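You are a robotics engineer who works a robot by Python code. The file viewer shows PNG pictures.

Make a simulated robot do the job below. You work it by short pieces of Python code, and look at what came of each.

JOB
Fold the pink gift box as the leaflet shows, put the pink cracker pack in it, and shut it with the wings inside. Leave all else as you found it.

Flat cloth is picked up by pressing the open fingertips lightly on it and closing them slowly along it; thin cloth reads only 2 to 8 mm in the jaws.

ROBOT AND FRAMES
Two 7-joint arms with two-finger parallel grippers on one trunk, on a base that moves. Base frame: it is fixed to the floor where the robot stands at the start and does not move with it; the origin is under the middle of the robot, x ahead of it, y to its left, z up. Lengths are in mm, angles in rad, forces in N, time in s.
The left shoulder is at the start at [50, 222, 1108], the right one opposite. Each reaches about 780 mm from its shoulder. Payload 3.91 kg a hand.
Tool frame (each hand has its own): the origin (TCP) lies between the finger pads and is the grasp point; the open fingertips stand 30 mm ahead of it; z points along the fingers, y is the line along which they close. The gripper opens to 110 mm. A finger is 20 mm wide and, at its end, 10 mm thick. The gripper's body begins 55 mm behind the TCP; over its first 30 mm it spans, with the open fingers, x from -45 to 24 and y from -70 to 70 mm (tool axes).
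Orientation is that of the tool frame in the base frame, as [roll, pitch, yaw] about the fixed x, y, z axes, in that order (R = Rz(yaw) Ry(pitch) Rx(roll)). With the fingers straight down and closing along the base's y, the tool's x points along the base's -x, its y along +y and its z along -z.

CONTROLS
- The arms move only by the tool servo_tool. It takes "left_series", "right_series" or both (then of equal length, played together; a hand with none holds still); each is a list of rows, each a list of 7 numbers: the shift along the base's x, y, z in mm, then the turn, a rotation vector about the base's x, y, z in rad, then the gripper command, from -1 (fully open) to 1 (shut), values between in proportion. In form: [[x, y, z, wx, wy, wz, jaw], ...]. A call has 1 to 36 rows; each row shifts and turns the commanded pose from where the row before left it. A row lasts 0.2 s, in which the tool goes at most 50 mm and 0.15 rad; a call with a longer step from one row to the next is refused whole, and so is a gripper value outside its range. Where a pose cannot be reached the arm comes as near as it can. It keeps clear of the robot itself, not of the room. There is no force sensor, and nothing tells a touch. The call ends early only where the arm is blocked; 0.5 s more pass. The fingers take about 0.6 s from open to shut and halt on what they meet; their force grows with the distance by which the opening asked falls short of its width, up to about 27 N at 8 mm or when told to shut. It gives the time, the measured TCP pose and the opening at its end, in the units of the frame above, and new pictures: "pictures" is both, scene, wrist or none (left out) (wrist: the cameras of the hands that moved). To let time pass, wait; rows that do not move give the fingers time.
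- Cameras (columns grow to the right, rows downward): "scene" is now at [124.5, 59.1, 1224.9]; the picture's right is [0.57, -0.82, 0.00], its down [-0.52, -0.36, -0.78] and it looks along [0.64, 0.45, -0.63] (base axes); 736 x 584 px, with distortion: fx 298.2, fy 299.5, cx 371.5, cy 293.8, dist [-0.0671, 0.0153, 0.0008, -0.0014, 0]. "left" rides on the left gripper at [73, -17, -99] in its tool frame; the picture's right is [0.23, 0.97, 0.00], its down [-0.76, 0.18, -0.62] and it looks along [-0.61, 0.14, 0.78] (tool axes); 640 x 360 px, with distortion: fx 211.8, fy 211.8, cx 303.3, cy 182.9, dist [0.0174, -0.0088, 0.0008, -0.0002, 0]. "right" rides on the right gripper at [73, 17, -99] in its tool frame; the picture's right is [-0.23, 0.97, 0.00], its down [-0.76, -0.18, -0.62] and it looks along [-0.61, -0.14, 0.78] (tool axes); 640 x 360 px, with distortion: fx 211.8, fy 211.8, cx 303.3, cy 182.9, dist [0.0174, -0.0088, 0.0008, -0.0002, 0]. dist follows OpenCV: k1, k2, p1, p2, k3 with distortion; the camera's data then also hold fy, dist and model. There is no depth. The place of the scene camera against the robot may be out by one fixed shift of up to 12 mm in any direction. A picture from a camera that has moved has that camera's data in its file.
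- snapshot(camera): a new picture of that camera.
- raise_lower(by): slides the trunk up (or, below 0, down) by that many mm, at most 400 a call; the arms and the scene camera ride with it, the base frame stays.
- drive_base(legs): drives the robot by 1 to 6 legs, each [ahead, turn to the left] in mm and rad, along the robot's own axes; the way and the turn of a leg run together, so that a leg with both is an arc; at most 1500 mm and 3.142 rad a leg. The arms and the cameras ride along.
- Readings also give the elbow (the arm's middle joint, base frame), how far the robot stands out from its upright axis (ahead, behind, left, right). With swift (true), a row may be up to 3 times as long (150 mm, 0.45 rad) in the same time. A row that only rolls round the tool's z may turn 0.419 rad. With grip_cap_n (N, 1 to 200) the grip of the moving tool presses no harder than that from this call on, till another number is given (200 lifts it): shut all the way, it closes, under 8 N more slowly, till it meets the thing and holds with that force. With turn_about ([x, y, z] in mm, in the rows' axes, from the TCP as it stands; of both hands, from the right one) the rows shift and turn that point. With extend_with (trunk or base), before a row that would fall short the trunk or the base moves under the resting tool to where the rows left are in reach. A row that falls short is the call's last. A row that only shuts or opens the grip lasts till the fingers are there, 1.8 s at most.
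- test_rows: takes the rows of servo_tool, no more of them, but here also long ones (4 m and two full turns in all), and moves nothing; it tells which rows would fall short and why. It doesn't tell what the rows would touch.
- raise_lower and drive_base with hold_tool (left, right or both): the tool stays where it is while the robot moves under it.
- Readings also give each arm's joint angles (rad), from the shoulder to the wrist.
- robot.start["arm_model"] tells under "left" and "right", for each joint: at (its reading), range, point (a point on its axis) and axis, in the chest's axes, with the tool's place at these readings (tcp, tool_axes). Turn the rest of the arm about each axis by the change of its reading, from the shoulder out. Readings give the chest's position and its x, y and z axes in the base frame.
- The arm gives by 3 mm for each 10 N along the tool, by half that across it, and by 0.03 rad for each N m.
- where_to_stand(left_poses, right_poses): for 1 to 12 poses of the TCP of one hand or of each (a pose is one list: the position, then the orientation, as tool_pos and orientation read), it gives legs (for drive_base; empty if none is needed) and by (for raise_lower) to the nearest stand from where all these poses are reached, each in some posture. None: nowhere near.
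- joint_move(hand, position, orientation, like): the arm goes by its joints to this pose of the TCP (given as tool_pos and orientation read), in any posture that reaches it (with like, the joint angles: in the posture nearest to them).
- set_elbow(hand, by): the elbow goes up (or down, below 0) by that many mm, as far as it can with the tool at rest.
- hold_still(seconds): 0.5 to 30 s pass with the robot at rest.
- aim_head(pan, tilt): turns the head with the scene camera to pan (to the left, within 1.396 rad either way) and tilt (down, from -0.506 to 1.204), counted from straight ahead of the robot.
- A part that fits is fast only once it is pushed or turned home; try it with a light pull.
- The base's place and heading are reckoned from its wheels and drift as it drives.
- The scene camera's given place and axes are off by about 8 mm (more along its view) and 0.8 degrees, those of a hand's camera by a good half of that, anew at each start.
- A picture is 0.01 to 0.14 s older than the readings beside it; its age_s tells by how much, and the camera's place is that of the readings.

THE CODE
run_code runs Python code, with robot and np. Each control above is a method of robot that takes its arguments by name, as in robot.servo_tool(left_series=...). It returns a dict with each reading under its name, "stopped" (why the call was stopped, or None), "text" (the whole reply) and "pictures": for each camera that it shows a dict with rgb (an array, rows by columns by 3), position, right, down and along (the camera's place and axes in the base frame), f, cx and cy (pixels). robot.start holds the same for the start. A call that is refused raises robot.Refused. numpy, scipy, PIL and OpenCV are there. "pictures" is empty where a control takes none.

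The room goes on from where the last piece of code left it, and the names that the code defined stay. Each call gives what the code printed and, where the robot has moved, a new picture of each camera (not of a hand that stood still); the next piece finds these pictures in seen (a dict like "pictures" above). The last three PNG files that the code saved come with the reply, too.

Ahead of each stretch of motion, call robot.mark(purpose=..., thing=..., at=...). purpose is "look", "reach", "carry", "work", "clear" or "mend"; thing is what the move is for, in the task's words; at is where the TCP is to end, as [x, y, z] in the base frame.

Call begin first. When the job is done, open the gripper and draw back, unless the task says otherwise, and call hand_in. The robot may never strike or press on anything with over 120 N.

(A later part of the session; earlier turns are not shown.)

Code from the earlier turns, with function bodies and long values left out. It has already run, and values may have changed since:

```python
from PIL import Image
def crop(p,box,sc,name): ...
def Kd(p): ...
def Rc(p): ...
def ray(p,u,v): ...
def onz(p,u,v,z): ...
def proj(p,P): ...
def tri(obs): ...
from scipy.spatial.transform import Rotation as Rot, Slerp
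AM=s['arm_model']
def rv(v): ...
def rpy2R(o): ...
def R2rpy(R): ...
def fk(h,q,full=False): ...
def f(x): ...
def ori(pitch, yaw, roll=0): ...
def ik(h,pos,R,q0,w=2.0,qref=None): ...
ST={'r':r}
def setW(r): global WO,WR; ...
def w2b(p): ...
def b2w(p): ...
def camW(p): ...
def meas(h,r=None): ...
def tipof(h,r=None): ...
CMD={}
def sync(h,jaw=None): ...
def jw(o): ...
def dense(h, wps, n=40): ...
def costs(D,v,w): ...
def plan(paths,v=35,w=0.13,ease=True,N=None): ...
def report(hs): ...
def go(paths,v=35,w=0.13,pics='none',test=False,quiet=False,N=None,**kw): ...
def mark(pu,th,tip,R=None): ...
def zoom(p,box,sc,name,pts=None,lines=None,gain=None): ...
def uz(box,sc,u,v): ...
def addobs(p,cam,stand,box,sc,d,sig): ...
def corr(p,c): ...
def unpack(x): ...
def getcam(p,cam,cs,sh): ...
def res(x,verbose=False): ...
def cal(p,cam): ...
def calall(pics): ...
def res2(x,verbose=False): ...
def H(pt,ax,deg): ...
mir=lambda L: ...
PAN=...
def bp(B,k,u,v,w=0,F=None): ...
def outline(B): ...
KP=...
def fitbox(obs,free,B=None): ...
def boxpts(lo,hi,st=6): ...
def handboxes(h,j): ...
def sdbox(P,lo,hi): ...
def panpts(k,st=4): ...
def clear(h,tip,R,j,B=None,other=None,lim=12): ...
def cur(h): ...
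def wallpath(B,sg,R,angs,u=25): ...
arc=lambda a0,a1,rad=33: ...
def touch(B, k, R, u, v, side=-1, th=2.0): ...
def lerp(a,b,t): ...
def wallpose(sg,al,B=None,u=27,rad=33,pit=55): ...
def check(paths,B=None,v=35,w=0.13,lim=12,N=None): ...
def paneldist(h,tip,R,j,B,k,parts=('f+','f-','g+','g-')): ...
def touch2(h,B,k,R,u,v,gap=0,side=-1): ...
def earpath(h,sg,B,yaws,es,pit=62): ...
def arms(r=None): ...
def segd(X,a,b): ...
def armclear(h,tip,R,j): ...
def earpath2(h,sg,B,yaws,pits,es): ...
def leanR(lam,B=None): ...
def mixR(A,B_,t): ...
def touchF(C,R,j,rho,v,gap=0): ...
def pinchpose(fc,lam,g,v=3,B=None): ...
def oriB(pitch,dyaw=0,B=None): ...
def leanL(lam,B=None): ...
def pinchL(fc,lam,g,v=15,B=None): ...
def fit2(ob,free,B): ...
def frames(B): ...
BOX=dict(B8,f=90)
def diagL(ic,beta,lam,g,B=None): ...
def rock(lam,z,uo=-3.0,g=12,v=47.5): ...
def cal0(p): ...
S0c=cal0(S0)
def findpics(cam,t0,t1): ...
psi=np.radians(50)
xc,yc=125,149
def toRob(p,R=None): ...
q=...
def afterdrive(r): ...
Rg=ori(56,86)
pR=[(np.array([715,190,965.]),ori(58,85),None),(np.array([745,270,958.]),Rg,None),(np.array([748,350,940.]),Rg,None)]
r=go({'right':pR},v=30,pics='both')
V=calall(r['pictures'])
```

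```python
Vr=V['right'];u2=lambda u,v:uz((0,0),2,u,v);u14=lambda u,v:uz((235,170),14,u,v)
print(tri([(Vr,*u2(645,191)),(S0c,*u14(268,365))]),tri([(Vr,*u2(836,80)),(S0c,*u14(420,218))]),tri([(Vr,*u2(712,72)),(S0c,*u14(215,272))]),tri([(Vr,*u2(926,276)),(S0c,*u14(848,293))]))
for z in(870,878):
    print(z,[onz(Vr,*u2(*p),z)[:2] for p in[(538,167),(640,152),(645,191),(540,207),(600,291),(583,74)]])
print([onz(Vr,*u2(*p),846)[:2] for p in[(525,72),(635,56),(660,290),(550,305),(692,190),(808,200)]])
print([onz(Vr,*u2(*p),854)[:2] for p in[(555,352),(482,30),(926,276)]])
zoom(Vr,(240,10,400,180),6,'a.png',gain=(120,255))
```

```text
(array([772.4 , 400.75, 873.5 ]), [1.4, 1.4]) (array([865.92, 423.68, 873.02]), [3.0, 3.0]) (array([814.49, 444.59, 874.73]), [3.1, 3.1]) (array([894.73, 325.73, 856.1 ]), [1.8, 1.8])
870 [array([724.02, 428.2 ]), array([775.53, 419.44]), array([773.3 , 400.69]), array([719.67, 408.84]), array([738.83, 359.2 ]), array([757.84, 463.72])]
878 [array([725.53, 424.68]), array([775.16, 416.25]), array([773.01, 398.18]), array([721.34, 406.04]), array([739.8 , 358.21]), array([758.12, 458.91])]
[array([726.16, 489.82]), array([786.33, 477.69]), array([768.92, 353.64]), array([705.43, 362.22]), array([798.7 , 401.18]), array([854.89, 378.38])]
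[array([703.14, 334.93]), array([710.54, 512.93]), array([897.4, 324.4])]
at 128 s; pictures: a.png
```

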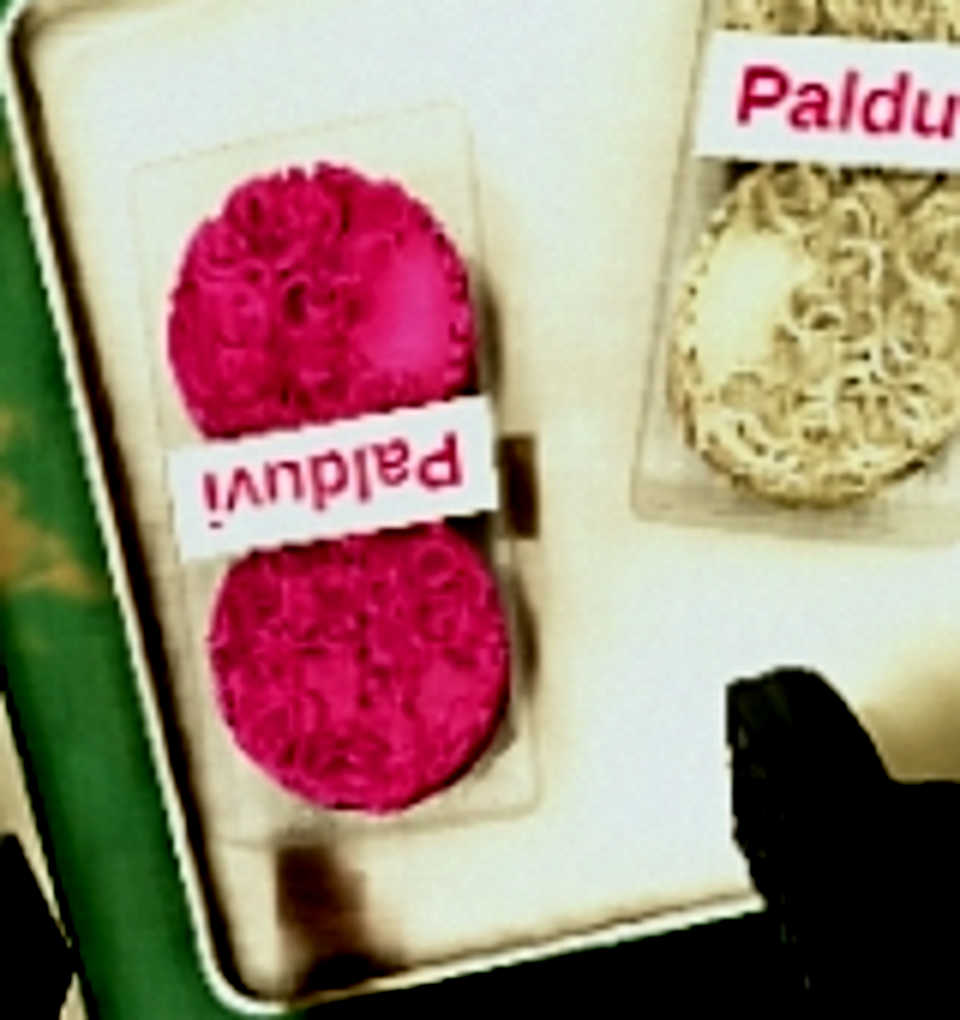

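```python
Rg=ori(58,80.5);hd=np.array([np.cos(np.radians(80.5)),np.sin(np.radians(80.5)),0])
PK=np.array([748.4,412.5,0]);gp=PK+hd*5+[0,0,864]
pR=[(gp-hd*14+[0,0,40],Rg,jw(69)),(gp+[0,0,19],Rg,jw(68))]
go({'right':pR+[(gp,Rg,None)]},v=20,test=True)
r=go({'right':pR},v=20,pics='wrist');Vr2=cal(r['pictures']['right'],'right');print(b2w(r['right_elbow']))
cs_=[PK+hd*a+np.array([hd[1],-hd[0],0])*b+[0,0,874] for a,b in[(-55,-26.5),(55,-26.5),(55,26.5),(-55,26.5),(-55,-26.5)]]
zoom(Vr2,(140,0,480,240),3.5,'a.png',lines=[cs_])
```

```text
7 every row is in reach
right tip [750.26 415.51 881.83] err [ 1.08 -1.89 -1.14] rot [-0.09 -0.01  0.2 ] open 69.0 q [1.468, 0.96, -1.538, 1.358, -1.529, 0.956, -0.169]
t 129.3 stopped None
[ 625.55   33.9  1086.8 ]
at 129 s; pictures: scene, right, a.png
```

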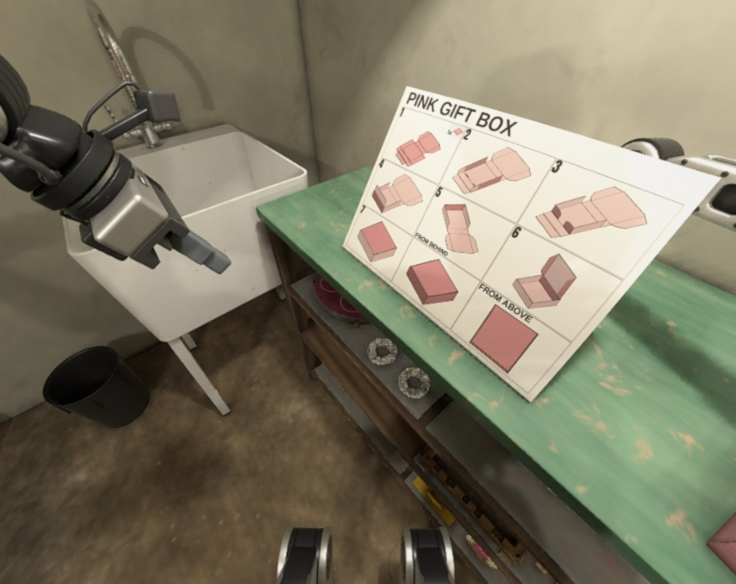

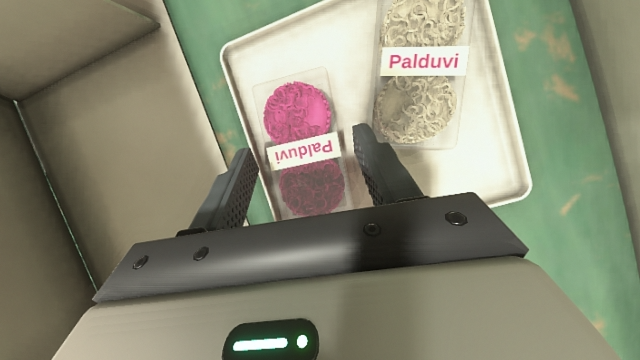

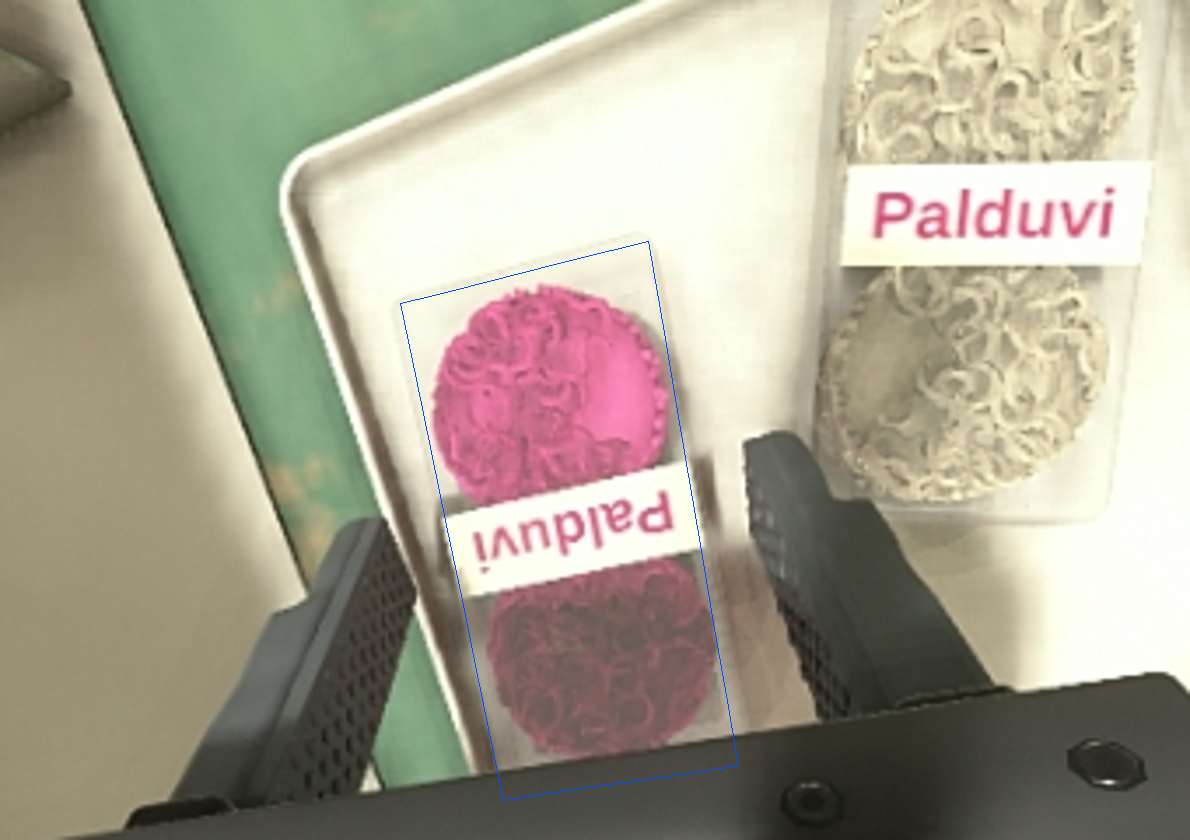

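```python
u35=lambda u,v:uz((140,0),3.5,u,v)
for a,b in [((538,167),(444,514)),((640,152),(689,462)),((645,191),(701,546)),((540,207),(463,598)),((486,22),(291,168))]: print(tri([(Vr,*u2(*a)),(Vr2,*u35(*b))]))
go({'right':[(gp+[-0.5,1,0.5],Rg,jw(68))]},v=8)
r=robot.servo_tool(right_series=[[0,0,0,0,0,0,1]],grip_cap_n=10,pictures='wrist');ST['r']=r;CMD['right'][2]=1;report(['right'])
```

```text
(array([724.1 , 427.07, 872.97]), [0.5, 0.5])
(array([776.17, 418.59, 872.31]), [0.8, 0.8])
(array([773.53, 401.2 , 868.39]), [0.2, 0.2])
(array([719.89, 408.73, 870.16]), [0.2, 0.2])
(array([711.44, 523.37, 845.1 ]), [0.5, 0.5])
right tip [747.02 418.4  862.13] err [-1.66  0.   -2.34] rot [-0.09 -0.01  0.2 ] open 69.0 q [1.433, 0.948, -1.545, 1.349, -1.543, 0.918, -0.169]
t 130.4 stopped None
right tip [747.09 418.28 861.93] err [-1.59 -0.12 -2.54] rot [-0.09 -0.01  0.2 ] open 57.5 q [1.433, 0.948, -1.543, 1.347, -1.541, 0.918, -0.171]
t 131.9 stopped None
at 132 s; pictures: scene, right
```

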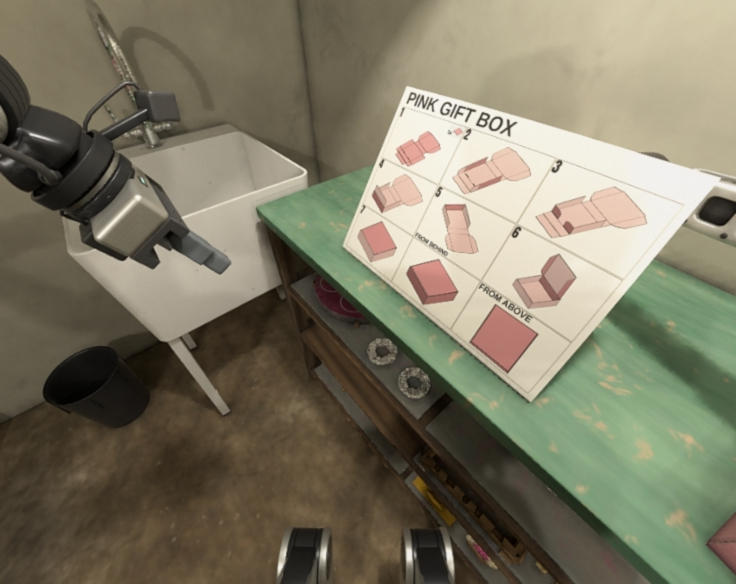

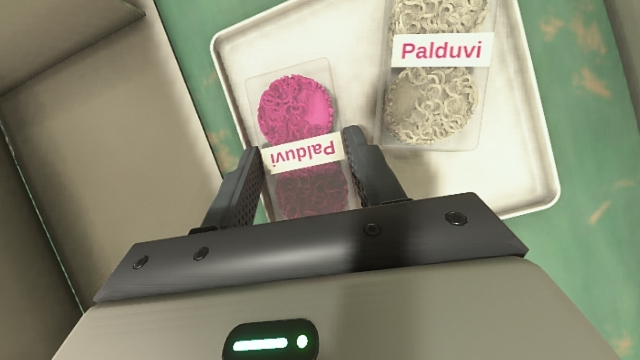

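```python
gp2=cur('right')[1]
mark('carry','pink cracker pack',[548,-71,864],ori(58,74))
pR=[(gp2+[0,-2,35],None,None),(np.array([748,345,935.]),None,None),(np.array([738,215,950.]),None,None),(np.array([660,120,965.]),None,None)]
r=go({'right':pR},v=28,pics='wrist');print(r['right_opening'])
```

```text
right tip [660.05 119.7  963.73] err [ 0.12 -0.28 -1.24] rot [-0.06  0.19 -0.07] open 57.5 q [1.625, 2.012, -1.44, 2.131, -1.265, 1.223, -0.431]
t 135.4 stopped None
57.5
at 135 s; pictures: scene, right
```

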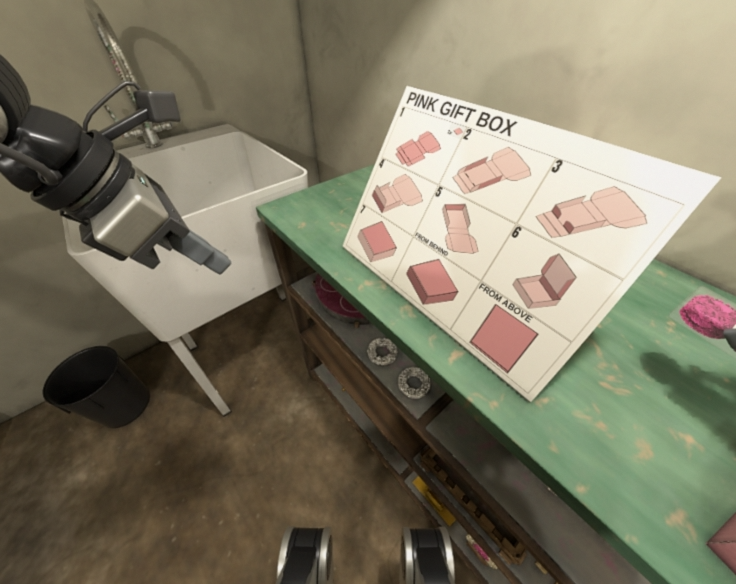

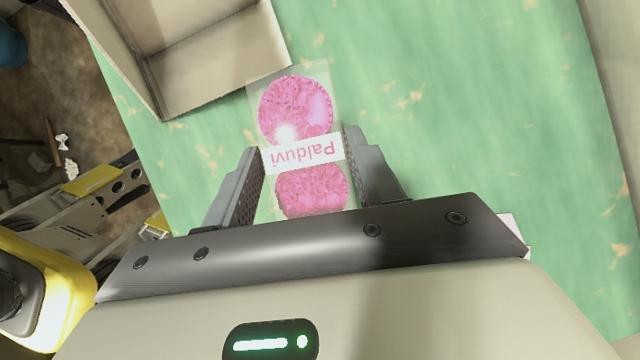

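```python
def ikW(h,tip,R,st,q0=None):
    xc,yc,ps=st;Rz=rv([0,0,-np.radians(ps)]);p=Rz@(np.array(tip)-30*R[:,2]-[xc,yc,1105])
    q,e=ik(h,p,Rz@R,np.array([1.5,0.8,-1.6,1.8,-1.5,1.0,0]) if q0 is None else q0);J=fk(h,q,True)[2]@Rz+[xc,yc,1105]
    return q,round(e,1),np.round(J[3]),np.round(J[5])
st_=(135,-50,-20)
for nm,h,tip,R in [('place','right',bp(BOX,'base',92,5,20),oriB(58,90)),('scoop','right',bp(BOX,'base',357,-105,-22),oriB(35,65)),('mid','right',bp(BOX,'base',300,-110,130),oriB(25,55)),('sq','right',bp(BOX,'base',205,-120,175),oriB(15,35)),('sqL','left',bp(BOX,'base',205,120,175),oriB(15,-35)),('end','right',bp(BOX,'base',50,-88,75),oriB(35,65)),('endL','left',bp(BOX,'base',50,88,75),oriB(35,-65)),('holdL','left',bp(BOX,'base',130,84,48),oriB(60,-55))]:
    print(nm,ikW(h,tip,R,st_))
```

```text
place (array([ 1.45,  0.23, -1.61,  1.62, -1.54,  0.97, -0.29]), np.float64(0.0), array([ 365., -420., 1069.]), array([ 523., -180., 1049.]))
scoop (array([ 1.27, -0.09, -1.14,  0.14, -1.08,  0.95, -1.43]), np.float64(1.0), array([ 388., -330., 1024.]), array([ 661., -382.,  947.]))
mid (array([ 1.36,  0.51, -1.37,  1.41, -1.47,  0.52, -0.33]), np.float64(0.0), array([ 310., -487., 1052.]), array([ 569., -361., 1065.]))
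sq (array([ 1.  ,  0.62, -1.04,  2.11, -2.72,  0.87,  0.79]), np.float64(0.0), array([ 257., -499.,  977.]), array([ 429., -289., 1074.]))
sqL (array([ 1.4 ,  1.52, -1.51,  2.18, -2.22,  0.21,  0.6 ]), np.float64(0.0), array([ 391.,  409., 1100.]), array([ 561.,  177., 1074.]))
end (array([ 1.18,  0.8 , -1.41,  2.31, -2.18,  0.74,  0.41]), np.float64(0.0), array([ 232., -534., 1024.]), array([ 372., -282., 1043.]))
endL (array([ 1.52,  1.71, -1.79,  2.34, -1.09,  0.56, -0.82]), np.float64(0.0), array([ 340.,  428., 1102.]), array([ 509.,  201., 1044.]))
holdL (array([ 1.52,  1.26, -1.6 ,  2.11, -1.61,  0.99, -0.03]), np.float64(0.0), array([ 457.,  364., 1099.]), array([ 577.,  102., 1081.]))
at 135 s; pictures: none, as the robot has not moved
```

```python
import inspect
for c in ['scene','right']:
    p=robot.snapshot(camera=c)
    pic=p['pictures'][c] if 'pictures' in p else p
    Image.fromarray(pic['rgb']).resize((pic['rgb'].shape[1]*3//2,pic['rgb'].shape[0]*3//2)).save(f'now_{c}.png')
print(PAN)
print(KP)
import dis
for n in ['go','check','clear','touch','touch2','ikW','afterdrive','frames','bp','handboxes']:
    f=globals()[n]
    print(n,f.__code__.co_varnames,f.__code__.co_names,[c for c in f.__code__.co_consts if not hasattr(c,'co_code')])
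```

```text
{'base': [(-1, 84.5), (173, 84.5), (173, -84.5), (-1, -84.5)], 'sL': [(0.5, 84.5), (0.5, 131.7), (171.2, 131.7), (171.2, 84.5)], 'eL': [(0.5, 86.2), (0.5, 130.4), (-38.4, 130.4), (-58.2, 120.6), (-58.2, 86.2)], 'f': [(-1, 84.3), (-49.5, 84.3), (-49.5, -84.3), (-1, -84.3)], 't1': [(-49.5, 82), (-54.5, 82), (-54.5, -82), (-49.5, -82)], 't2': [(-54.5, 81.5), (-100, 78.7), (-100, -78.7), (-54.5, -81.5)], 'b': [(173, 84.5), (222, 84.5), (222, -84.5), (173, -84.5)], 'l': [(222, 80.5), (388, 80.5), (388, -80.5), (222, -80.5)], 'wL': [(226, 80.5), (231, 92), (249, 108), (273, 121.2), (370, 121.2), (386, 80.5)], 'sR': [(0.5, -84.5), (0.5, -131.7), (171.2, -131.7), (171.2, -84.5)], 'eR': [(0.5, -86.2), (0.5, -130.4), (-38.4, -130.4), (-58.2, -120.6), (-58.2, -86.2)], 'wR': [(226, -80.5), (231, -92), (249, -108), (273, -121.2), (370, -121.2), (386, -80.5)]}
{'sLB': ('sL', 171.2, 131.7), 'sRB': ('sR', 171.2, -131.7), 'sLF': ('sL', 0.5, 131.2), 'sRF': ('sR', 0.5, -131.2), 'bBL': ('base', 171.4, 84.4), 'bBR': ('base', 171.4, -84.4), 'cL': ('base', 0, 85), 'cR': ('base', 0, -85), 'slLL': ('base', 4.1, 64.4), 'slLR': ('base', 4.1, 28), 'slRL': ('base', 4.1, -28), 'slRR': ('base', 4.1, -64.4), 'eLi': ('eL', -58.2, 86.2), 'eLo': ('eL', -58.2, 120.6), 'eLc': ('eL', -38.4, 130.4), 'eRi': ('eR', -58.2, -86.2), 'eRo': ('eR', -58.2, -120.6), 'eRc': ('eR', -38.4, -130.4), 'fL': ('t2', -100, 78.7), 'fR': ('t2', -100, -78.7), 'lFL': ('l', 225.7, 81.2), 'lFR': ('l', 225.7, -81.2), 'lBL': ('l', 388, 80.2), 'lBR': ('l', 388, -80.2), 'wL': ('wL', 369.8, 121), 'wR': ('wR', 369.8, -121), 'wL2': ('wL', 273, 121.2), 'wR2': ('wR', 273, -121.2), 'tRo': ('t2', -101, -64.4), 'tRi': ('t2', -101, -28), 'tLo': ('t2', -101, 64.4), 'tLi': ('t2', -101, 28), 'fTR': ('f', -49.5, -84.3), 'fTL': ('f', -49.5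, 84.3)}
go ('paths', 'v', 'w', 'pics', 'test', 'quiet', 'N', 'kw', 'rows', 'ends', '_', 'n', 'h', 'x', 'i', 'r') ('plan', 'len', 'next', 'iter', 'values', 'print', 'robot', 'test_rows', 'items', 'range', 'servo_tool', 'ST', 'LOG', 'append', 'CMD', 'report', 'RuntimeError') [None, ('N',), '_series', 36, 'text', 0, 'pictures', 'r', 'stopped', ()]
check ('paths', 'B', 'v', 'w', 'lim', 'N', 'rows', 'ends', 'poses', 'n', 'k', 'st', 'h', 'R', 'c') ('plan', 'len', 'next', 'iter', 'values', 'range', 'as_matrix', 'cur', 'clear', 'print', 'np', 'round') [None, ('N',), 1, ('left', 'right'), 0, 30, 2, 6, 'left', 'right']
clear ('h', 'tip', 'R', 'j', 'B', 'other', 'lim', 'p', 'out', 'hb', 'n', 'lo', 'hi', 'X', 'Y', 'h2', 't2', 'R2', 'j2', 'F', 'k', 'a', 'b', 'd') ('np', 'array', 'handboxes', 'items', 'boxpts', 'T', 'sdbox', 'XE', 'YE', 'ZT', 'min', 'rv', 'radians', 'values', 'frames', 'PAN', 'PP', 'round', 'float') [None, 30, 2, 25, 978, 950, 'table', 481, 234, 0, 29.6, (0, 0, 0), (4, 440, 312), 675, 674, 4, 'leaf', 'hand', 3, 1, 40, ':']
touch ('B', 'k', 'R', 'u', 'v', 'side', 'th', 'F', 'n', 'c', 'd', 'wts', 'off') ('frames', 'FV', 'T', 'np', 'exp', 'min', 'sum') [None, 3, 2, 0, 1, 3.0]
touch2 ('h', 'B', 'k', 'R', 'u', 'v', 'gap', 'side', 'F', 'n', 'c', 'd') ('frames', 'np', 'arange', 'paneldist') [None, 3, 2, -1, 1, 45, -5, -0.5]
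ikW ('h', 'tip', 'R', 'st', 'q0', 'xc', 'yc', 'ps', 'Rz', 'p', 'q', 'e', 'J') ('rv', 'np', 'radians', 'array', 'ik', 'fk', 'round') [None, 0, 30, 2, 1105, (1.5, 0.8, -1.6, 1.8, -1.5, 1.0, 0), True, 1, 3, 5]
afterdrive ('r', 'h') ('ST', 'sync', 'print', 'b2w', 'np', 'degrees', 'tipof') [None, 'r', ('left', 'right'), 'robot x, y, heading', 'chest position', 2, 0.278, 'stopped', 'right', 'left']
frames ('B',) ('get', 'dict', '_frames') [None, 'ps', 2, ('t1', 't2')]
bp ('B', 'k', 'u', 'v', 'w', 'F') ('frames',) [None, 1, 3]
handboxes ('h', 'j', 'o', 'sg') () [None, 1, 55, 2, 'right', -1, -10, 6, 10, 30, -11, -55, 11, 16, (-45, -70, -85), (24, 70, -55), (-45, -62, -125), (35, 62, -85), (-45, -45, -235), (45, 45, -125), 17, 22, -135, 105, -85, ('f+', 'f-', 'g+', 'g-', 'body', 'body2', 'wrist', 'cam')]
at 135 s; pictures: now_scene.png, now_right.png
```

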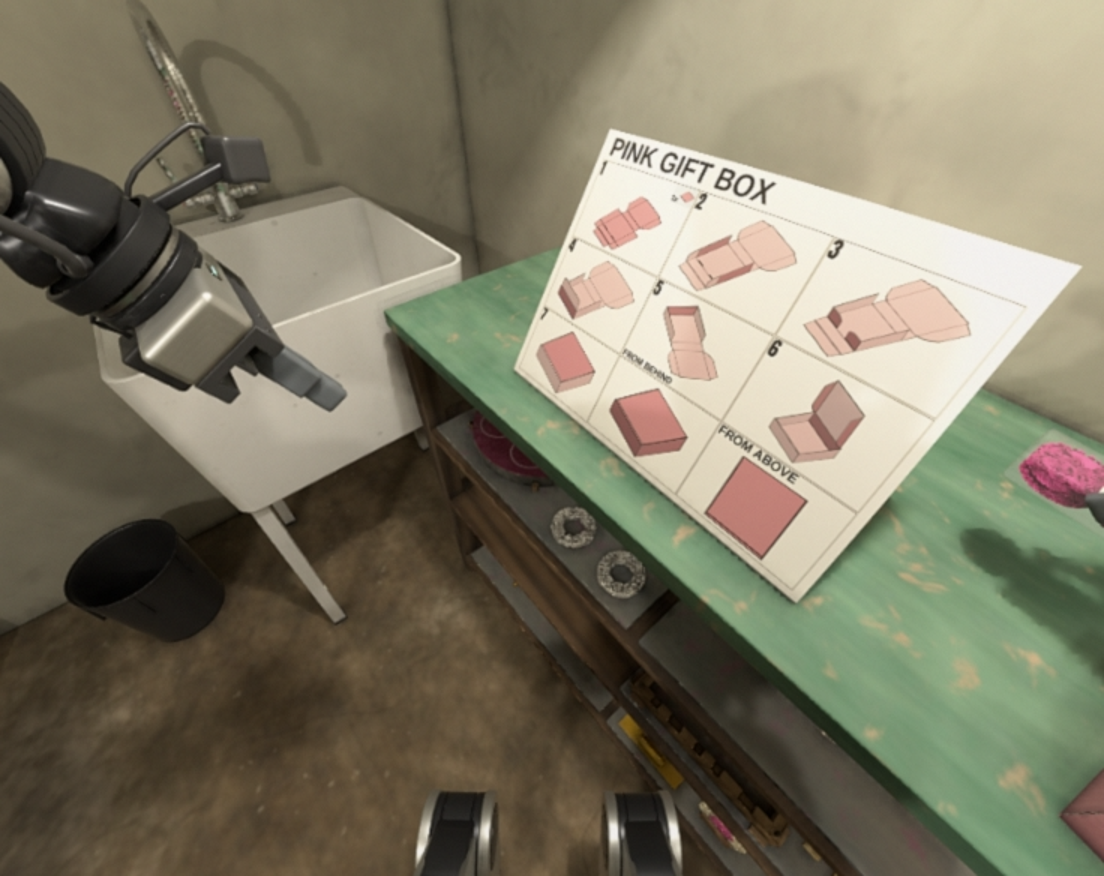

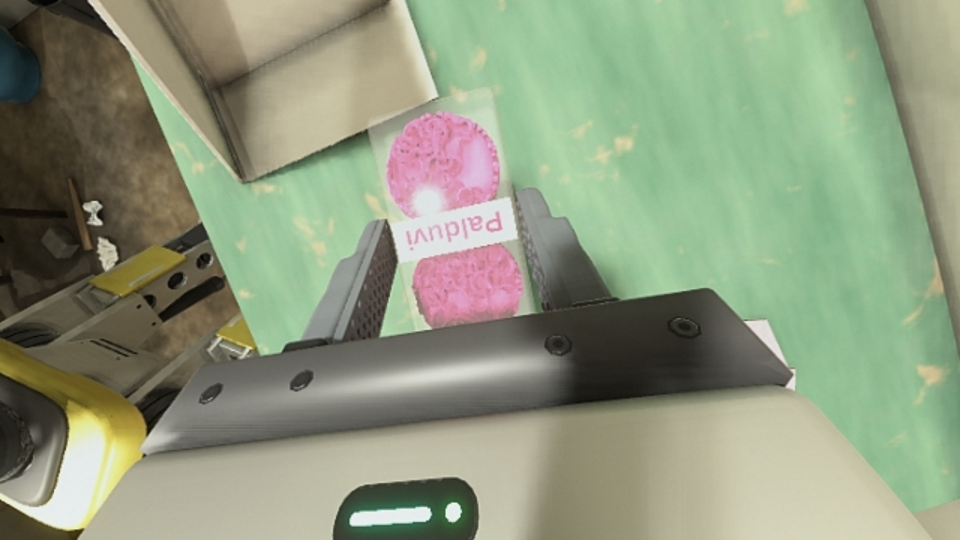

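```python
c=bp(BOX,'base',90,0,0); print(c)
for dy in [90,70,45,20,0]:
    Rp=oriB(58,dy)
    hd=np.array([Rp[0,2],Rp[1,2],0]); hd/=np.linalg.norm(hd)
    t=c+5*hd; 
    P={'right':[(np.array([t[0],t[1],950]),Rp,None),(np.array([t[0],t[1],860]),Rp,None)]}
    print('---',dy, ikW('right',np.array([t[0],t[1],860]),Rp,(125,145,49.8)))
    go(P,test=True)
    print(clear('right',np.array([t[0],t[1],860]),Rp,jw(78),BOX,None,25))
```

```text
[551.89 -72.04 842.3 ]
--- 90 (array([ 0.68,  2.57, -1.84,  2.21, -0.12,  0.55, -2.05]), np.float64(0.0), array([ 364., -193., 1288.]), array([ 521., -179., 1047.]))
10 right hand would fall short: row 6, 7, 8, 9, 10 (row 6: joint 2, 6 at its end (1 is at the shoulder); short by 23.0 mm and 0.017 rad; another posture of the arm reaches the last pose; with extend_with the robot looks for a place from which the rows are in reach)
{'f+:table': 13.7, 'f-:table': 13.7, 'f+:base': 12.4, 'f-:base': 12.4, 'body:t1': 21.9, 'body:t2': 22.0, 'body:sR': 19.4}
--- 70 (array([ 0.35,  2.55, -1.86,  2.34, -2.27, -0.47,  0.42]), np.float64(0.0), array([ 411., -144., 1325.]), array([ 487., -162., 1047.]))
10 right hand would fall short: row 5, 6, 7, 8, 9, 10 (row 5: joint 2, 6 at its end (1 is at the shoulder); short by 9.0 mm and 0.017 rad; another posture of the arm reaches the last pose; with extend_with the robot looks for a place from which the rows are in reach)
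{'f+:table': 13.7, 'f-:table': 13.7, 'f+:base': 12.4, 'f-:base': 12.4, 'body:f': 16.5, 'g-:t1': 23.3, 'body:t1': 15.4, 'g-:t2': 22.5, 'body:t2': 16.4, 'body:sR': 17.8, 'body:eR': 18.4}
--- 45 (array([ 0.69,  2.57, -1.85,  2.48, -2.86,  0.1 ,  1.37]), np.float64(28.5), array([ 362., -195., 1286.]), array([ 480., -115., 1035.]))
11 right hand would fall short: row 5, 6, 7, 8, 9, 10, 11 (row 5: joint 2 at its end (1 is at the shoulder); short by 5.0 mm and 0.017 rad; the last pose is in reach with the trunk moved by 50.0 mm; with extend_with the robot looks for a place from which the rows are in reach)
{'f+:table': 13.7, 'f-:table': 13.7, 'f+:base': 12.4, 'f-:base': 12.4, 'body:f': 16.4, 'g-:t1': 24.1, 'body:t1': 15.4, 'g-:t2': 23.6, 'body:t2': 16.4, 'body:sR': 17.8}
--- 20 (array([ 0.68,  2.57, -1.83,  2.51, -2.86,  0.28,  1.78]), np.float64(37.1), array([ 363., -194., 1287.]), array([ 478., -104., 1038.]))
14 right hand would fall short: row 6, 7, 8, 9, 10, 11, 12, 13, 14 (row 6: joint 2, 4 at its end (1 is at the shoulder); short by 4.0 mm and 0.017 rad; the last pose is in reach with the trunk moved by 100.0 mm; with extend_with the robot looks for a place from which the rows are in reach)
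{'f+:table': 13.7, 'f-:table': 13.7, 'f+:base': 12.4, 'f-:base': 12.4, 'body:eL': 20.9, 'body:f': 16.4, 'body:t1': 15.4, 'body:t2': 16.4, 'g+:sR': 24.1, 'body:sR': 17.8}
--- 0 (array([ 0.88,  2.57, -1.75,  2.51, -2.28,  0.59,  1.54]), np.float64(53.4), array([ 343., -218., 1254.]), array([ 497.,  -87., 1048.]))
17 right hand would fall short: row 7, 8, 9, 10, 11, 12, 13, 14, 15 (row 7: joint 4 at its end (1 is at the shoulder); short by 15.0 mm and 0.122 rad; the last pose is in reach with the trunk moved by -250.0 mm; with extend_with the robot looks for a place from which the rows are in reach)
{'f+:table': 13.7, 'f-:table': 13.7, 'f+:base': 12.4, 'f-:base': 12.4, 'body:sL': 23.9, 'body:eL': 21.9, 'body:f': 21.2, 'body:t1': 17.2, 'body:t2': 17.7, 'body:sR': 23.9, 'body:eR': 21.9}
at 135 s; pictures: scene
```

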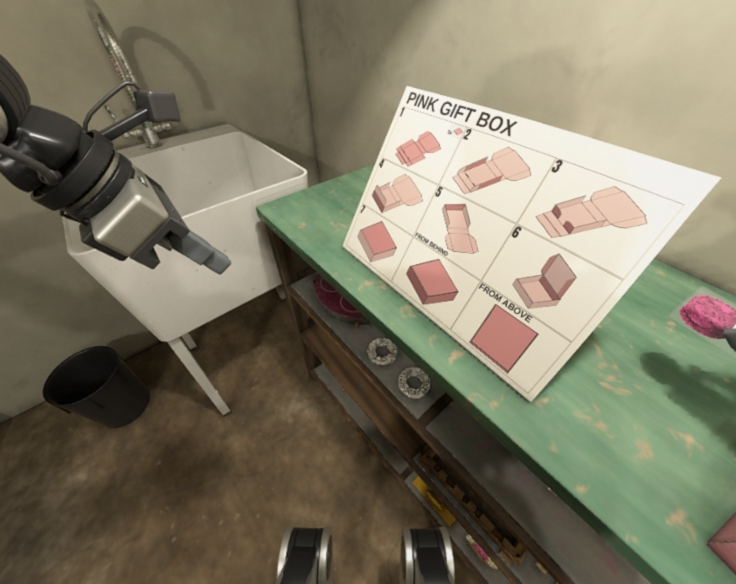

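```python
for h in ['left','right']:
    print(h,[np.round(j['range'],2).tolist() for j in (AM[h]['joints'] if 'joints' in AM[h] else AM[h])] if True else '')
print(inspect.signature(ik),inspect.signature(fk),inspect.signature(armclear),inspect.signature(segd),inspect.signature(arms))
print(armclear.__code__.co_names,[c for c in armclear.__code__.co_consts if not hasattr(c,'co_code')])
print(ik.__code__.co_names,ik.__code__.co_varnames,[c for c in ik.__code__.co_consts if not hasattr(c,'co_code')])
F=frames(BOX); print(F['l'],F['wR'])
Bt=dict(BOX,b=45,l=45,wL=90,wR=90)
for k,u,v in [('l',388,0),('wR',350,-121.2),('wL',350,121.2),('b',222,0)]:
    for w in (0,-1):
        q=bp(Bt,k,u,v,w); print(k,w,np.round(rv([0,0,np.radians(-BOX['th'])])@(q-BOX['o']),1) if True else '')
```

```text
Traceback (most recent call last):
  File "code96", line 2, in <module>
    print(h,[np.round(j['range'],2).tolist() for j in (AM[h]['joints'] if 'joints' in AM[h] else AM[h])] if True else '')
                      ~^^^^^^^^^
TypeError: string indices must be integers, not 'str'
at 135 s; pictures: none, as the robot has not moved
```

```python
print(AM['right'])
print(AM['left']['range'] if 'range' in AM['left'] else '')
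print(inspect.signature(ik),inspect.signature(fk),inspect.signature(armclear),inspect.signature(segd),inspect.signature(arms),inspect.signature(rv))
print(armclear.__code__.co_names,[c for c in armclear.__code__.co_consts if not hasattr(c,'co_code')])
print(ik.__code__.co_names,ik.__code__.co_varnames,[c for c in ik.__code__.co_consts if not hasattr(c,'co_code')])
print(fk('right',np.array([1.625, 2.012, -1.44, 2.131, -1.265, 1.223, -0.431]),True))
F=frames(BOX); print(F['l'],F['wR'])
def Rz(a): return Rot.from_euler('z',a,degrees=True).as_matrix()
def toB(q,B=None):
    B=B or BOX
    return Rz(-B['th'])@(np.array(q)-B['o'])
def frB(q,B=None):
    B=B or BOX
    return B['o']+Rz(B['th'])@np.array(q,float)
Bt=dict(BOX,b=45,l=45,wL=90,wR=90)
for k,u,v in [('l',388,0),('wR',350,-121.2),('wL',350,121.2),('b',222,0)]:
    for w in (0,-1):
        print(k,w,np.round(toB(bp(Bt,k,u,v,w)),1))
```

```text
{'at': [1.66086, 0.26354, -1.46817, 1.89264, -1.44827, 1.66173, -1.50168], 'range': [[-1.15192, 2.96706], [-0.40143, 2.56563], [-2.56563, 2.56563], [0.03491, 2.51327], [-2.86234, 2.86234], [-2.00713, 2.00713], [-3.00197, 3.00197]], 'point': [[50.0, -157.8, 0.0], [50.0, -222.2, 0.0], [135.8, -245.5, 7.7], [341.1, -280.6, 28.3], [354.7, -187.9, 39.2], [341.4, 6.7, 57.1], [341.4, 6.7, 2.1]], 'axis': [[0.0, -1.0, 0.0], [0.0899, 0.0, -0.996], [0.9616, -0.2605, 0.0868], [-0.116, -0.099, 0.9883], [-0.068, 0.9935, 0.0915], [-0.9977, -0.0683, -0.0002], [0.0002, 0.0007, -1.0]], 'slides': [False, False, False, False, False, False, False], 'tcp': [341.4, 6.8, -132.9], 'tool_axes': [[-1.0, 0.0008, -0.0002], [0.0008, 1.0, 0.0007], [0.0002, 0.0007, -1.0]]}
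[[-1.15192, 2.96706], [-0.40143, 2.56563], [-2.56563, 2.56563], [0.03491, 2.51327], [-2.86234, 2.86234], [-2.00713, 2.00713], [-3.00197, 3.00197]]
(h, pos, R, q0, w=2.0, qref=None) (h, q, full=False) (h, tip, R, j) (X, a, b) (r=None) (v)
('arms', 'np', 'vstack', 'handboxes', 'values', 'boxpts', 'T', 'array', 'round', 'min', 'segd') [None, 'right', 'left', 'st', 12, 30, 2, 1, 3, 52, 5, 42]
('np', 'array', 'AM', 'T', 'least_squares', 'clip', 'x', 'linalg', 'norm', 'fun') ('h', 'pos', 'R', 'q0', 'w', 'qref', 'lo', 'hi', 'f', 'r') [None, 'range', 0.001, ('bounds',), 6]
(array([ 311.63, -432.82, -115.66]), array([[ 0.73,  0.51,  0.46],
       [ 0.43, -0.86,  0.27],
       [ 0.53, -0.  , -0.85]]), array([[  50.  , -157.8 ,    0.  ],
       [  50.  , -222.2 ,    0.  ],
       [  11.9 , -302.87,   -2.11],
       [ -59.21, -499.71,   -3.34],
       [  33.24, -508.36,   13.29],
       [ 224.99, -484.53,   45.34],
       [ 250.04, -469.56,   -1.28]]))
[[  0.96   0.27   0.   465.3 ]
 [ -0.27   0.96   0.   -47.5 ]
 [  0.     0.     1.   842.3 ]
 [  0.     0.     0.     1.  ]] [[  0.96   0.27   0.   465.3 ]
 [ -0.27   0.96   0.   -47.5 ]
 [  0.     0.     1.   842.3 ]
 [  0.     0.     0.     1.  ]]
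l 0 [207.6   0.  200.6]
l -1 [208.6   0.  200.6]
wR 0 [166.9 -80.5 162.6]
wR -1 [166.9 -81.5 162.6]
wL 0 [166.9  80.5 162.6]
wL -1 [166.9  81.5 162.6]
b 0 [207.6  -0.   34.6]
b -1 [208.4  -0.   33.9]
at 135 s; pictures: none, as the robot has not moved
```

```python
SG={'left':1,'right':-1}; WK={'left':'wL','right':'wR'}
def Rv(a,B=None):
    B=B or BOX
    ax=Rz(B['th'])@np.array([0,-1.,0])   # closing turn of the lid
    return Rot.from_rotvec(ax*np.radians(a)).as_matrix()
def yout(h,R): return -SG[h]*R[:,1]
def forkQ(h,B,b,l,al,psi,p,g,sQ=128,lam=23,out=0):
    """outer pad's upper tip corner on the wing's outer face"""
    Bt=dict(B,b=b,l=l,wL=al,wR=al)
    R=oriB(p,-SG[h]*psi,B)
    Q=bp(Bt,WK[h],222+sQ,SG[h]*(80.5+lam),-1-out)
    return (Q-10*R[:,0]-g/2*yout(h,R),R,jw(g)),Bt
def forkE(h,B,b,l,al,psi,prel,g,s=122,dep=18,off=0):
    """fork round the wing's edge; off=0: outer pad on the edge; orientation rides with the lid"""
    Bt=dict(B,b=b,l=l,wL=al,wR=al)
    R=Rv(b+l-90,B)@oriB(prel,-SG[h]*psi,B)
    Ft=frames(Bt)[WK[h]]
    c=bp(Bt,WK[h],222+s,SG[h]*(121.2-dep),-1)     # point of the wing at the tip's depth
    e=bp(Bt,WK[h],222+s,SG[h]*121.2,-1)
    yo=yout(h,R)
    tip=c+yo*((e-c)@yo+off-g/2)
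    return (tip,R,jw(g)),Bt
def fk2(h,q):
    M=AM[h]; R=np.eye(3); t=np.zeros(3); P=[];A=[]
    for i in range(7):
        p=R@np.array(M['point'][i])+t; a=R@np.array(M['axis'][i]); a/=np.linalg.norm(a)
        P.append(p);A.append(a)
        Ri=Rot.from_rotvec(a*(q[i]-M['at'][i])).as_matrix()
        R=Ri@R; t=Ri@(t-p)+p
    return R@np.array(M['tcp'])+t, R@np.array(M['tool_axes']).T, np.array(P),np.array(A)
RNG=np.array(AM['right']['range']); MID=RNG.mean(1); HALF=(RNG[:,1]-RNG[:,0])/2
def ik2(h,pos,R,q0,it=40,kn=0.05):
    q=np.array(q0,float)
    for i in range(it):
        p,Rc_,P,A=fk2(h,q)
        e=np.r_[(pos-p)/200,Rot.from_matrix(R@Rc_.T).as_rotvec()]
        J=np.vstack([np.cross(A,p-P).T/200,A.T])
        Ji=J.T@np.linalg.inv(J@J.T+1e-3*np.eye(6))
        x=(q-MID)/HALF; g=-(x**3*2+0.15*x)/HALF
        dq=Ji@e+(np.eye(7)-Ji@J)@g*(kn*6 if i<it-5 else 0)
        m=np.abs(dq).max()
        if m>0.3: dq*=0.3/m
        q=np.clip(q+dq,RNG[:,0],RNG[:,1])
    p,Rc_,P,A=fk2(h,q)
    return q,np.linalg.norm(pos-p)+200*np.linalg.norm(Rot.from_matrix(R@Rc_.T).as_rotvec()),P
def follow(h,poses,st,q0=None,zc=1105,it=30):
    xc,yc,ps=st; Z=Rz(ps); O=np.array([xc,yc,zc]); q=q0 if q0 is not None else np.array([1.6,1.0,-1.5,1.9,-1.4,1.2,0.])
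    out=[]
    for tip,R,*_ in poses:
        q,e,P=ik2(h,Z.T@(tip-30*R[:,2]-O),Z.T@R,q,it)
        out.append((q.copy(),e,(Z@P.T).T+O,np.minimum(q-RNG[:,0],RNG[:,1]-q)))
    return out
print(np.abs(fk2('right',np.ones(7))[0]-fk('right',np.ones(7))[0]).max(),np.abs(fk2('right',np.ones(7))[1]-fk('right',np.ones(7))[1]).max())
def seqs(B):
    c=bp(B,'base',92,0,0)
    Rp=oriB(58,90,B)
    SR=[('above',(c+[0,0,110],Rp,0)),('place',(c+[0,0,18],Rp,0))]
    for n,(b,l,al,psi,pr) in {'scoop':(0,0,0,70,-45),'25':(14,11,2,70,-25),'50':(27,23,4,70,-3),'90':(47,43,8,70,28)}.items():
        SR.append((n,forkE('right',B,b,l,al,psi,pr,30)[0]))
    SL=[('hold',(bp(B,'base',120,85,55),oriB(60,-55,B),1)),('pre',forkE('left',B,47,43,0,70,28,34,dep=-25,off=12)[0]),('90',forkE('left',B,47,43,0,70,28,30)[0])]
    for h,S in (('left',SL),('right',SR)):
        S.append(('f59',forkQ(h,B,47,43,59,25,30,3)[0]))
        S.append(('f103',forkQ(h,B,54,46,103,45,30,60)[0]))
        S.append(('mid',forkQ(h,B,72,58,103,50,30,62)[0]))
        S.append(('end',forkQ(h,B,90,68,103,50,30,62)[0]))
    SR.append(('over',(bp(B,'base',65,-20,125),oriB(45,50,B),1)))
    SR.append(('press',(bp(B,'base',52,-20,56),oriB(45,50,B),1)))
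    return SL,SR
SL,SR=seqs(BOX)
import time
t0=time.time()
res_=[]
for xc in (20,60,100,140):
  for yc in (-120,-60,0):
    for ps in (-25,-12,0):
        o=[]
        for h,S in (('left',SL),('right',SR)):
            f=follow(h,[s_[1] for s_ in S],(xc,yc,ps),it=20)
            m=[x[3].min()-x[1]/50 for x in f]; i=int(np.argmin(m))
            o+= [round(m[i],2),S[i][0],int(np.argmin(f[i][3]))+1]
        res_.append((min(o[0],o[3]),xc,yc,ps,o))
for r_ in sorted(res_,key=lambda x:-x[0])[:14]: print(r_)
print(time.time()-t0)
```

```text
3.979039320256561e-13 7.771561172376096e-16
(np.float64(0.16), 60, 0, -12, [np.float64(0.24), 'end', 4, np.float64(0.16), 'end', 4])
(np.float64(0.1), 60, -60, -12, [np.float64(0.24), 'end', 4, np.float64(0.1), 'end', 5])
(np.float64(0.02), 100, -120, -25, [np.float64(0.06), 'end', 4, np.float64(0.02), 'end', 5])
(np.float64(0.02), 100, 0, -12, [np.float64(0.09), 'end', 4, np.float64(0.02), 'end', 4])
(np.float64(0.01), 100, -60, -12, [np.float64(0.09), 'end', 4, np.float64(0.01), 'end', 5])
(np.float64(-0.01), 60, -60, 0, [np.float64(0.4), 'end', 4, np.float64(-0.01), 'end', 5])
(np.float64(-0.08), 60, -120, -12, [np.float64(0.29), 'end', 4, np.float64(-0.08), 'end', 5])
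(np.float64(-0.1), 60, 0, 0, [np.float64(0.41), 'end', 4, np.float64(-0.1), 'end', 4])
(np.float64(-0.17), 20, 0, 0, [np.float64(-0.17), 'pre', 4, np.float64(0.13), 'end', 4])
(np.float64(-0.24), 20, -60, 0, [np.float64(-0.24), 'pre', 4, np.float64(0.09), 'end', 5])
(np.float64(-0.26), 20, -120, -12, [np.float64(0.41), 'pre', 4, np.float64(-0.26), '25', 4])
(np.float64(-0.44), 20, -120, 0, [np.float64(-0.44), 'pre', 4, np.float64(-0.13), 'end', 5])
(np.float64(-0.46), 100, -60, -25, [np.float64(-0.46), 'end', 4, np.float64(0.13), 'end', 5])
(np.float64(-0.66), 100, -120, -12, [np.float64(0.15), 'end', 4, np.float64(-0.66), 'end', 5])
11.768568277359009
at 135 s; pictures: none, as the robot has not moved
```

```python
def leafd(P):
    # distance of the arm's segments from the leaflet's plate (and its stand)
    pts=np.array([[481+(628-481)*a,y,841+(1107-841)*a] for a in np.linspace(0,1,12) for y in np.arange(232,680,15)])
    d=[]
    for a,b in ((P[1],P[3]),(P[3],P[5]),(P[5],P[6])):
        ab=b-a; t=np.clip((pts-a)@ab/(ab@ab),0,1); d.append(np.linalg.norm(pts-(a+t[:,None]*ab),axis=1).min())
    return round(min(d))
for st in [(55,-20,-12),(45,-20,-14)]:
    print('=====',st)
    for h,S in (('left',SL),('right',SR)):
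        f=follow(h,[s_[1] for s_ in S],st,it=30)
        for (n,ps_),x in zip(S,f):
            print(h[0],n.ljust(6),np.round(toB(ps_[0])),np.round(x[0],2),'e%.1f'%x[1],'elb',np.round(x[2][3]),'wr',np.round(x[2][5]),leafd(x[2]) if h=='left' else '')
```

```text
===== (55, -20, -12)
l hold   [120.  85.  55.] [ 1.41  0.82 -1.41  1.65 -1.56  1.11 -0.23] e0.0 elb [ 403.  342. 1074.] wr [ 568.  105. 1088.] 101
l pre    [195. 142. 158.] [ 1.34  0.76 -1.11  1.03 -0.9   1.23 -1.17] e0.0 elb [ 409.  328. 1061.] wr [ 677.  229. 1103.] 11
l 90     [199. 100. 158.] [ 1.34  0.71 -1.13  1.1  -0.94  1.14 -1.1 ] e0.0 elb [ 415.  316. 1059.] wr [ 670.  188. 1103.] 17
l f59    [182.  94. 155.] [ 1.26  0.91 -1.17  1.88 -2.2   0.83  0.57] e0.0 elb [ 383.  365. 1052.] wr [ 522.  118. 1108.] 128
l f103   [133.  59. 153.] [ 1.2   0.97 -1.11  1.92 -1.76  0.74  0.05] e0.0 elb [ 369.  381. 1047.] wr [ 516.  139. 1106.] 126
l mid    [ 62.  60. 121.] [ 0.97  1.13 -0.99  2.15 -1.75  0.68 -0.02] e0.0 elb [ 325.  418. 1034.] wr [ 463.  167. 1074.] 142
l end    [19. 60. 67.] [ 0.62  1.19 -0.85  2.26 -1.93  0.58  0.01] e0.0 elb [ 288.  434. 1011.] wr [ 422.  179. 1020.] 144
r above  [ 92.  -0. 110.] [ 1.6   0.35 -1.49  1.42 -1.32  1.15 -0.47] e0.0 elb [ 320. -389. 1113.] wr [ 522. -185. 1139.] 
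r place  [92. -0. 18.] [ 1.41  0.35 -1.52  1.41 -1.45  1.04 -0.52] e0.0 elb [ 317. -388. 1059.] wr [ 522. -185. 1047.] 
r scoop  [ 344. -100.    7.] [ 1.05  0.25 -1.06  0.67 -0.8   0.34 -0.12] e0.0 elb [ 299. -357.  967.] wr [ 579. -336.  903.] 
r 25     [ 327. -100.   71.] [ 1.13  0.23 -0.92  0.5  -0.66  0.79 -0.65] e0.0 elb [ 311. -356.  990.] wr [ 593. -382.  936.] 
r 50     [ 287. -100.  122.] [ 1.23  0.34 -1.03  0.63 -0.73  1.   -0.82] e0.0 elb [ 308. -386. 1020.] wr [ 596. -403. 1004.] 
r 90     [194. -99. 158.] [ 1.33  0.7  -1.2   1.45 -1.21  0.81 -0.65] e0.0 elb [ 251. -469. 1055.] wr [ 511. -353. 1103.] 
r f59    [182. -94. 155.] [ 1.38  0.63 -1.33  1.91 -2.53  1.1   1.04] e0.0 elb [ 268. -455. 1062.] wr [ 427. -218. 1107.] 
r f103   [133. -59. 153.] [ 1.26  0.67 -1.2   1.99 -2.31  0.93  0.66] e0.0 elb [ 251. -464. 1037.] wr [ 410. -233. 1105.] 
r mid    [ 62. -60. 121.] [ 1.02  0.73 -1.09  2.23 -2.41  0.99  0.63] e0.0 elb [ 218. -472.  991.] wr [ 350. -229. 1074.] 
r end    [ 19. -60.  67.] [ 0.65  0.68 -0.95  2.33 -2.64  1.04  0.55] e0.0 elb [ 172. -451.  919.] wr [ 309. -218. 1020.] 
r over   [ 65. -20. 125.] [ 1.48  0.55 -1.41  2.02 -2.1   1.1   0.75] e0.0 elb [ 287. -437. 1083.] wr [ 394. -172. 1123.] 
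r press  [ 52. -20.  56.] [ 1.27  0.55 -1.43  2.06 -2.33  1.07  0.78] e0.0 elb [ 276. -436. 1029.] wr [ 381. -168. 1054.] 
===== (45, -20, -14)
l hold   [120.  85.  55.] [ 1.4   0.86 -1.39  1.64 -1.56  1.12 -0.24] e0.0 elb [ 399.  339. 1073.] wr [ 568.  105. 1088.] 102
l pre    [195. 142. 158.] [ 1.34  0.79 -1.1   1.01 -0.9   1.24 -1.19] e0.0 elb [ 407.  323. 1062.] wr [ 677.  229. 1103.] 11
l 90     [199. 100. 158.] [ 1.34  0.75 -1.12  1.08 -0.93  1.16 -1.11] e0.0 elb [ 413.  312. 1060.] wr [ 670.  188. 1103.] 18
l f59    [182.  94. 155.] [ 1.25  0.95 -1.16  1.87 -2.19  0.82  0.55] e0.0 elb [ 380.  363. 1053.] wr [ 522.  118. 1108.] 129
l f103   [133.  59. 153.] [ 1.19  1.01 -1.09  1.91 -1.74  0.73  0.03] e0.0 elb [ 365.  379. 1049.] wr [ 516.  139. 1106.] 126
l mid    [ 62.  60. 121.] [ 0.95  1.17 -0.97  2.13 -1.72  0.66 -0.04] e0.0 elb [ 321.  416. 1038.] wr [ 463.  167. 1074.] 142
l end    [19. 60. 67.] [ 0.6   1.24 -0.83  2.25 -1.91  0.54 -0.  ] e0.0 elb [ 286.  434. 1021.] wr [ 422.  179. 1020.] 144
r above  [ 92.  -0. 110.] [ 1.6   0.27 -1.5   1.32 -1.29  1.16 -0.54] e0.0 elb [ 308. -377. 1115.] wr [ 522. -185. 1139.] 
r place  [92. -0. 18.] [ 1.42  0.27 -1.53  1.3  -1.42  1.05 -0.59] e0.0 elb [ 306. -375. 1061.] wr [ 522. -185. 1047.] 
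r scoop  [ 344. -100.    7.] [ 1.12  0.07 -0.99  0.37 -0.72  0.47 -0.31] e0.0 elb [ 303. -319.  984.] wr [ 579. -336.  903.] 
r 25     [ 327. -100.   71.] [ 1.17  0.11 -0.87  0.33 -0.71  0.85 -0.7 ] e12.7 elb [ 306. -333. 1002.] wr [ 584. -376.  937.] 
r 50     [ 287. -100.  122.] [ 1.33  0.13 -0.98  0.25 -0.74  1.14 -0.94] e0.0 elb [ 317. -339. 1045.] wr [ 596. -403. 1004.] 
r 90     [194. -99. 158.] [ 1.35  0.6  -1.21  1.35 -1.19  0.83 -0.7 ] e0.0 elb [ 246. -458. 1056.] wr [ 511. -353. 1103.] 
r f59    [182. -94. 155.] [ 1.4   0.56 -1.36  1.83 -2.52  1.06  1.01] e0.0 elb [ 257. -448. 1066.] wr [ 427. -218. 1107.] 
r f103   [133. -59. 153.] [ 1.29  0.61 -1.24  1.91 -2.28  0.89  0.63] e0.0 elb [ 241. -458. 1042.] wr [ 410. -233. 1105.] 
r mid    [ 62. -60. 121.] [ 1.06  0.68 -1.13  2.15 -2.39  0.96  0.6 ] e0.0 elb [ 208. -468.  994.] wr [ 350. -229. 1074.] 
r end    [ 19. -60.  67.] [ 0.71  0.64 -1.    2.27 -2.61  1.01  0.53] e0.0 elb [ 165. -449.  924.] wr [ 309. -218. 1020.] 
r over   [ 65. -20. 125.] [ 1.49  0.49 -1.43  1.95 -2.08  1.06  0.71] e0.0 elb [ 274. -432. 1087.] wr [ 394. -172. 1123.] 
r press  [ 52. -20.  56.] [ 1.29  0.49 -1.45  1.98 -2.3   1.03  0.74] e0.0 elb [ 264. -431. 1033.] wr [ 381. -168. 1054.]
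at 135 s; pictures: none, as the robot has not moved
```

```python
def getpic(x):
    if isinstance(x,dict) and 'rgb' in x: return x
    if isinstance(x,dict) and 'scene' in x: return x['scene']
    if isinstance(x,dict) and 'pictures' in x: return x['pictures']['scene']
ims=[]
for n in ['S0','SA','SB','S1']:
    p=getpic(globals()[n]); print(n,np.round(p['position']),np.round(p['along'],2)); ims.append(p['rgb'])
Image.fromarray(np.vstack([np.hstack(ims[:2]),np.hstack(ims[2:])])).save('old.png')
r=ST['r']; print(b2w(np.r_[r['robot x, y, heading'][:2],0]),np.degrees(r['robot x, y, heading'][2]-0.276))
```

```text
S0 [ 124.   59. 1225.] [ 0.64  0.44 -0.63]
SA [  59.  105. 1234.] [ 0.15  0.81 -0.56]
SB [  79. -100. 1234.] [ 0.3  -0.77 -0.56]
S1 [ 154.  316. 1213.] [ 0.67  0.19 -0.72]
[126.61 148.19   0.  ] 49.73273661735545
at 135 s; pictures: old.png
```

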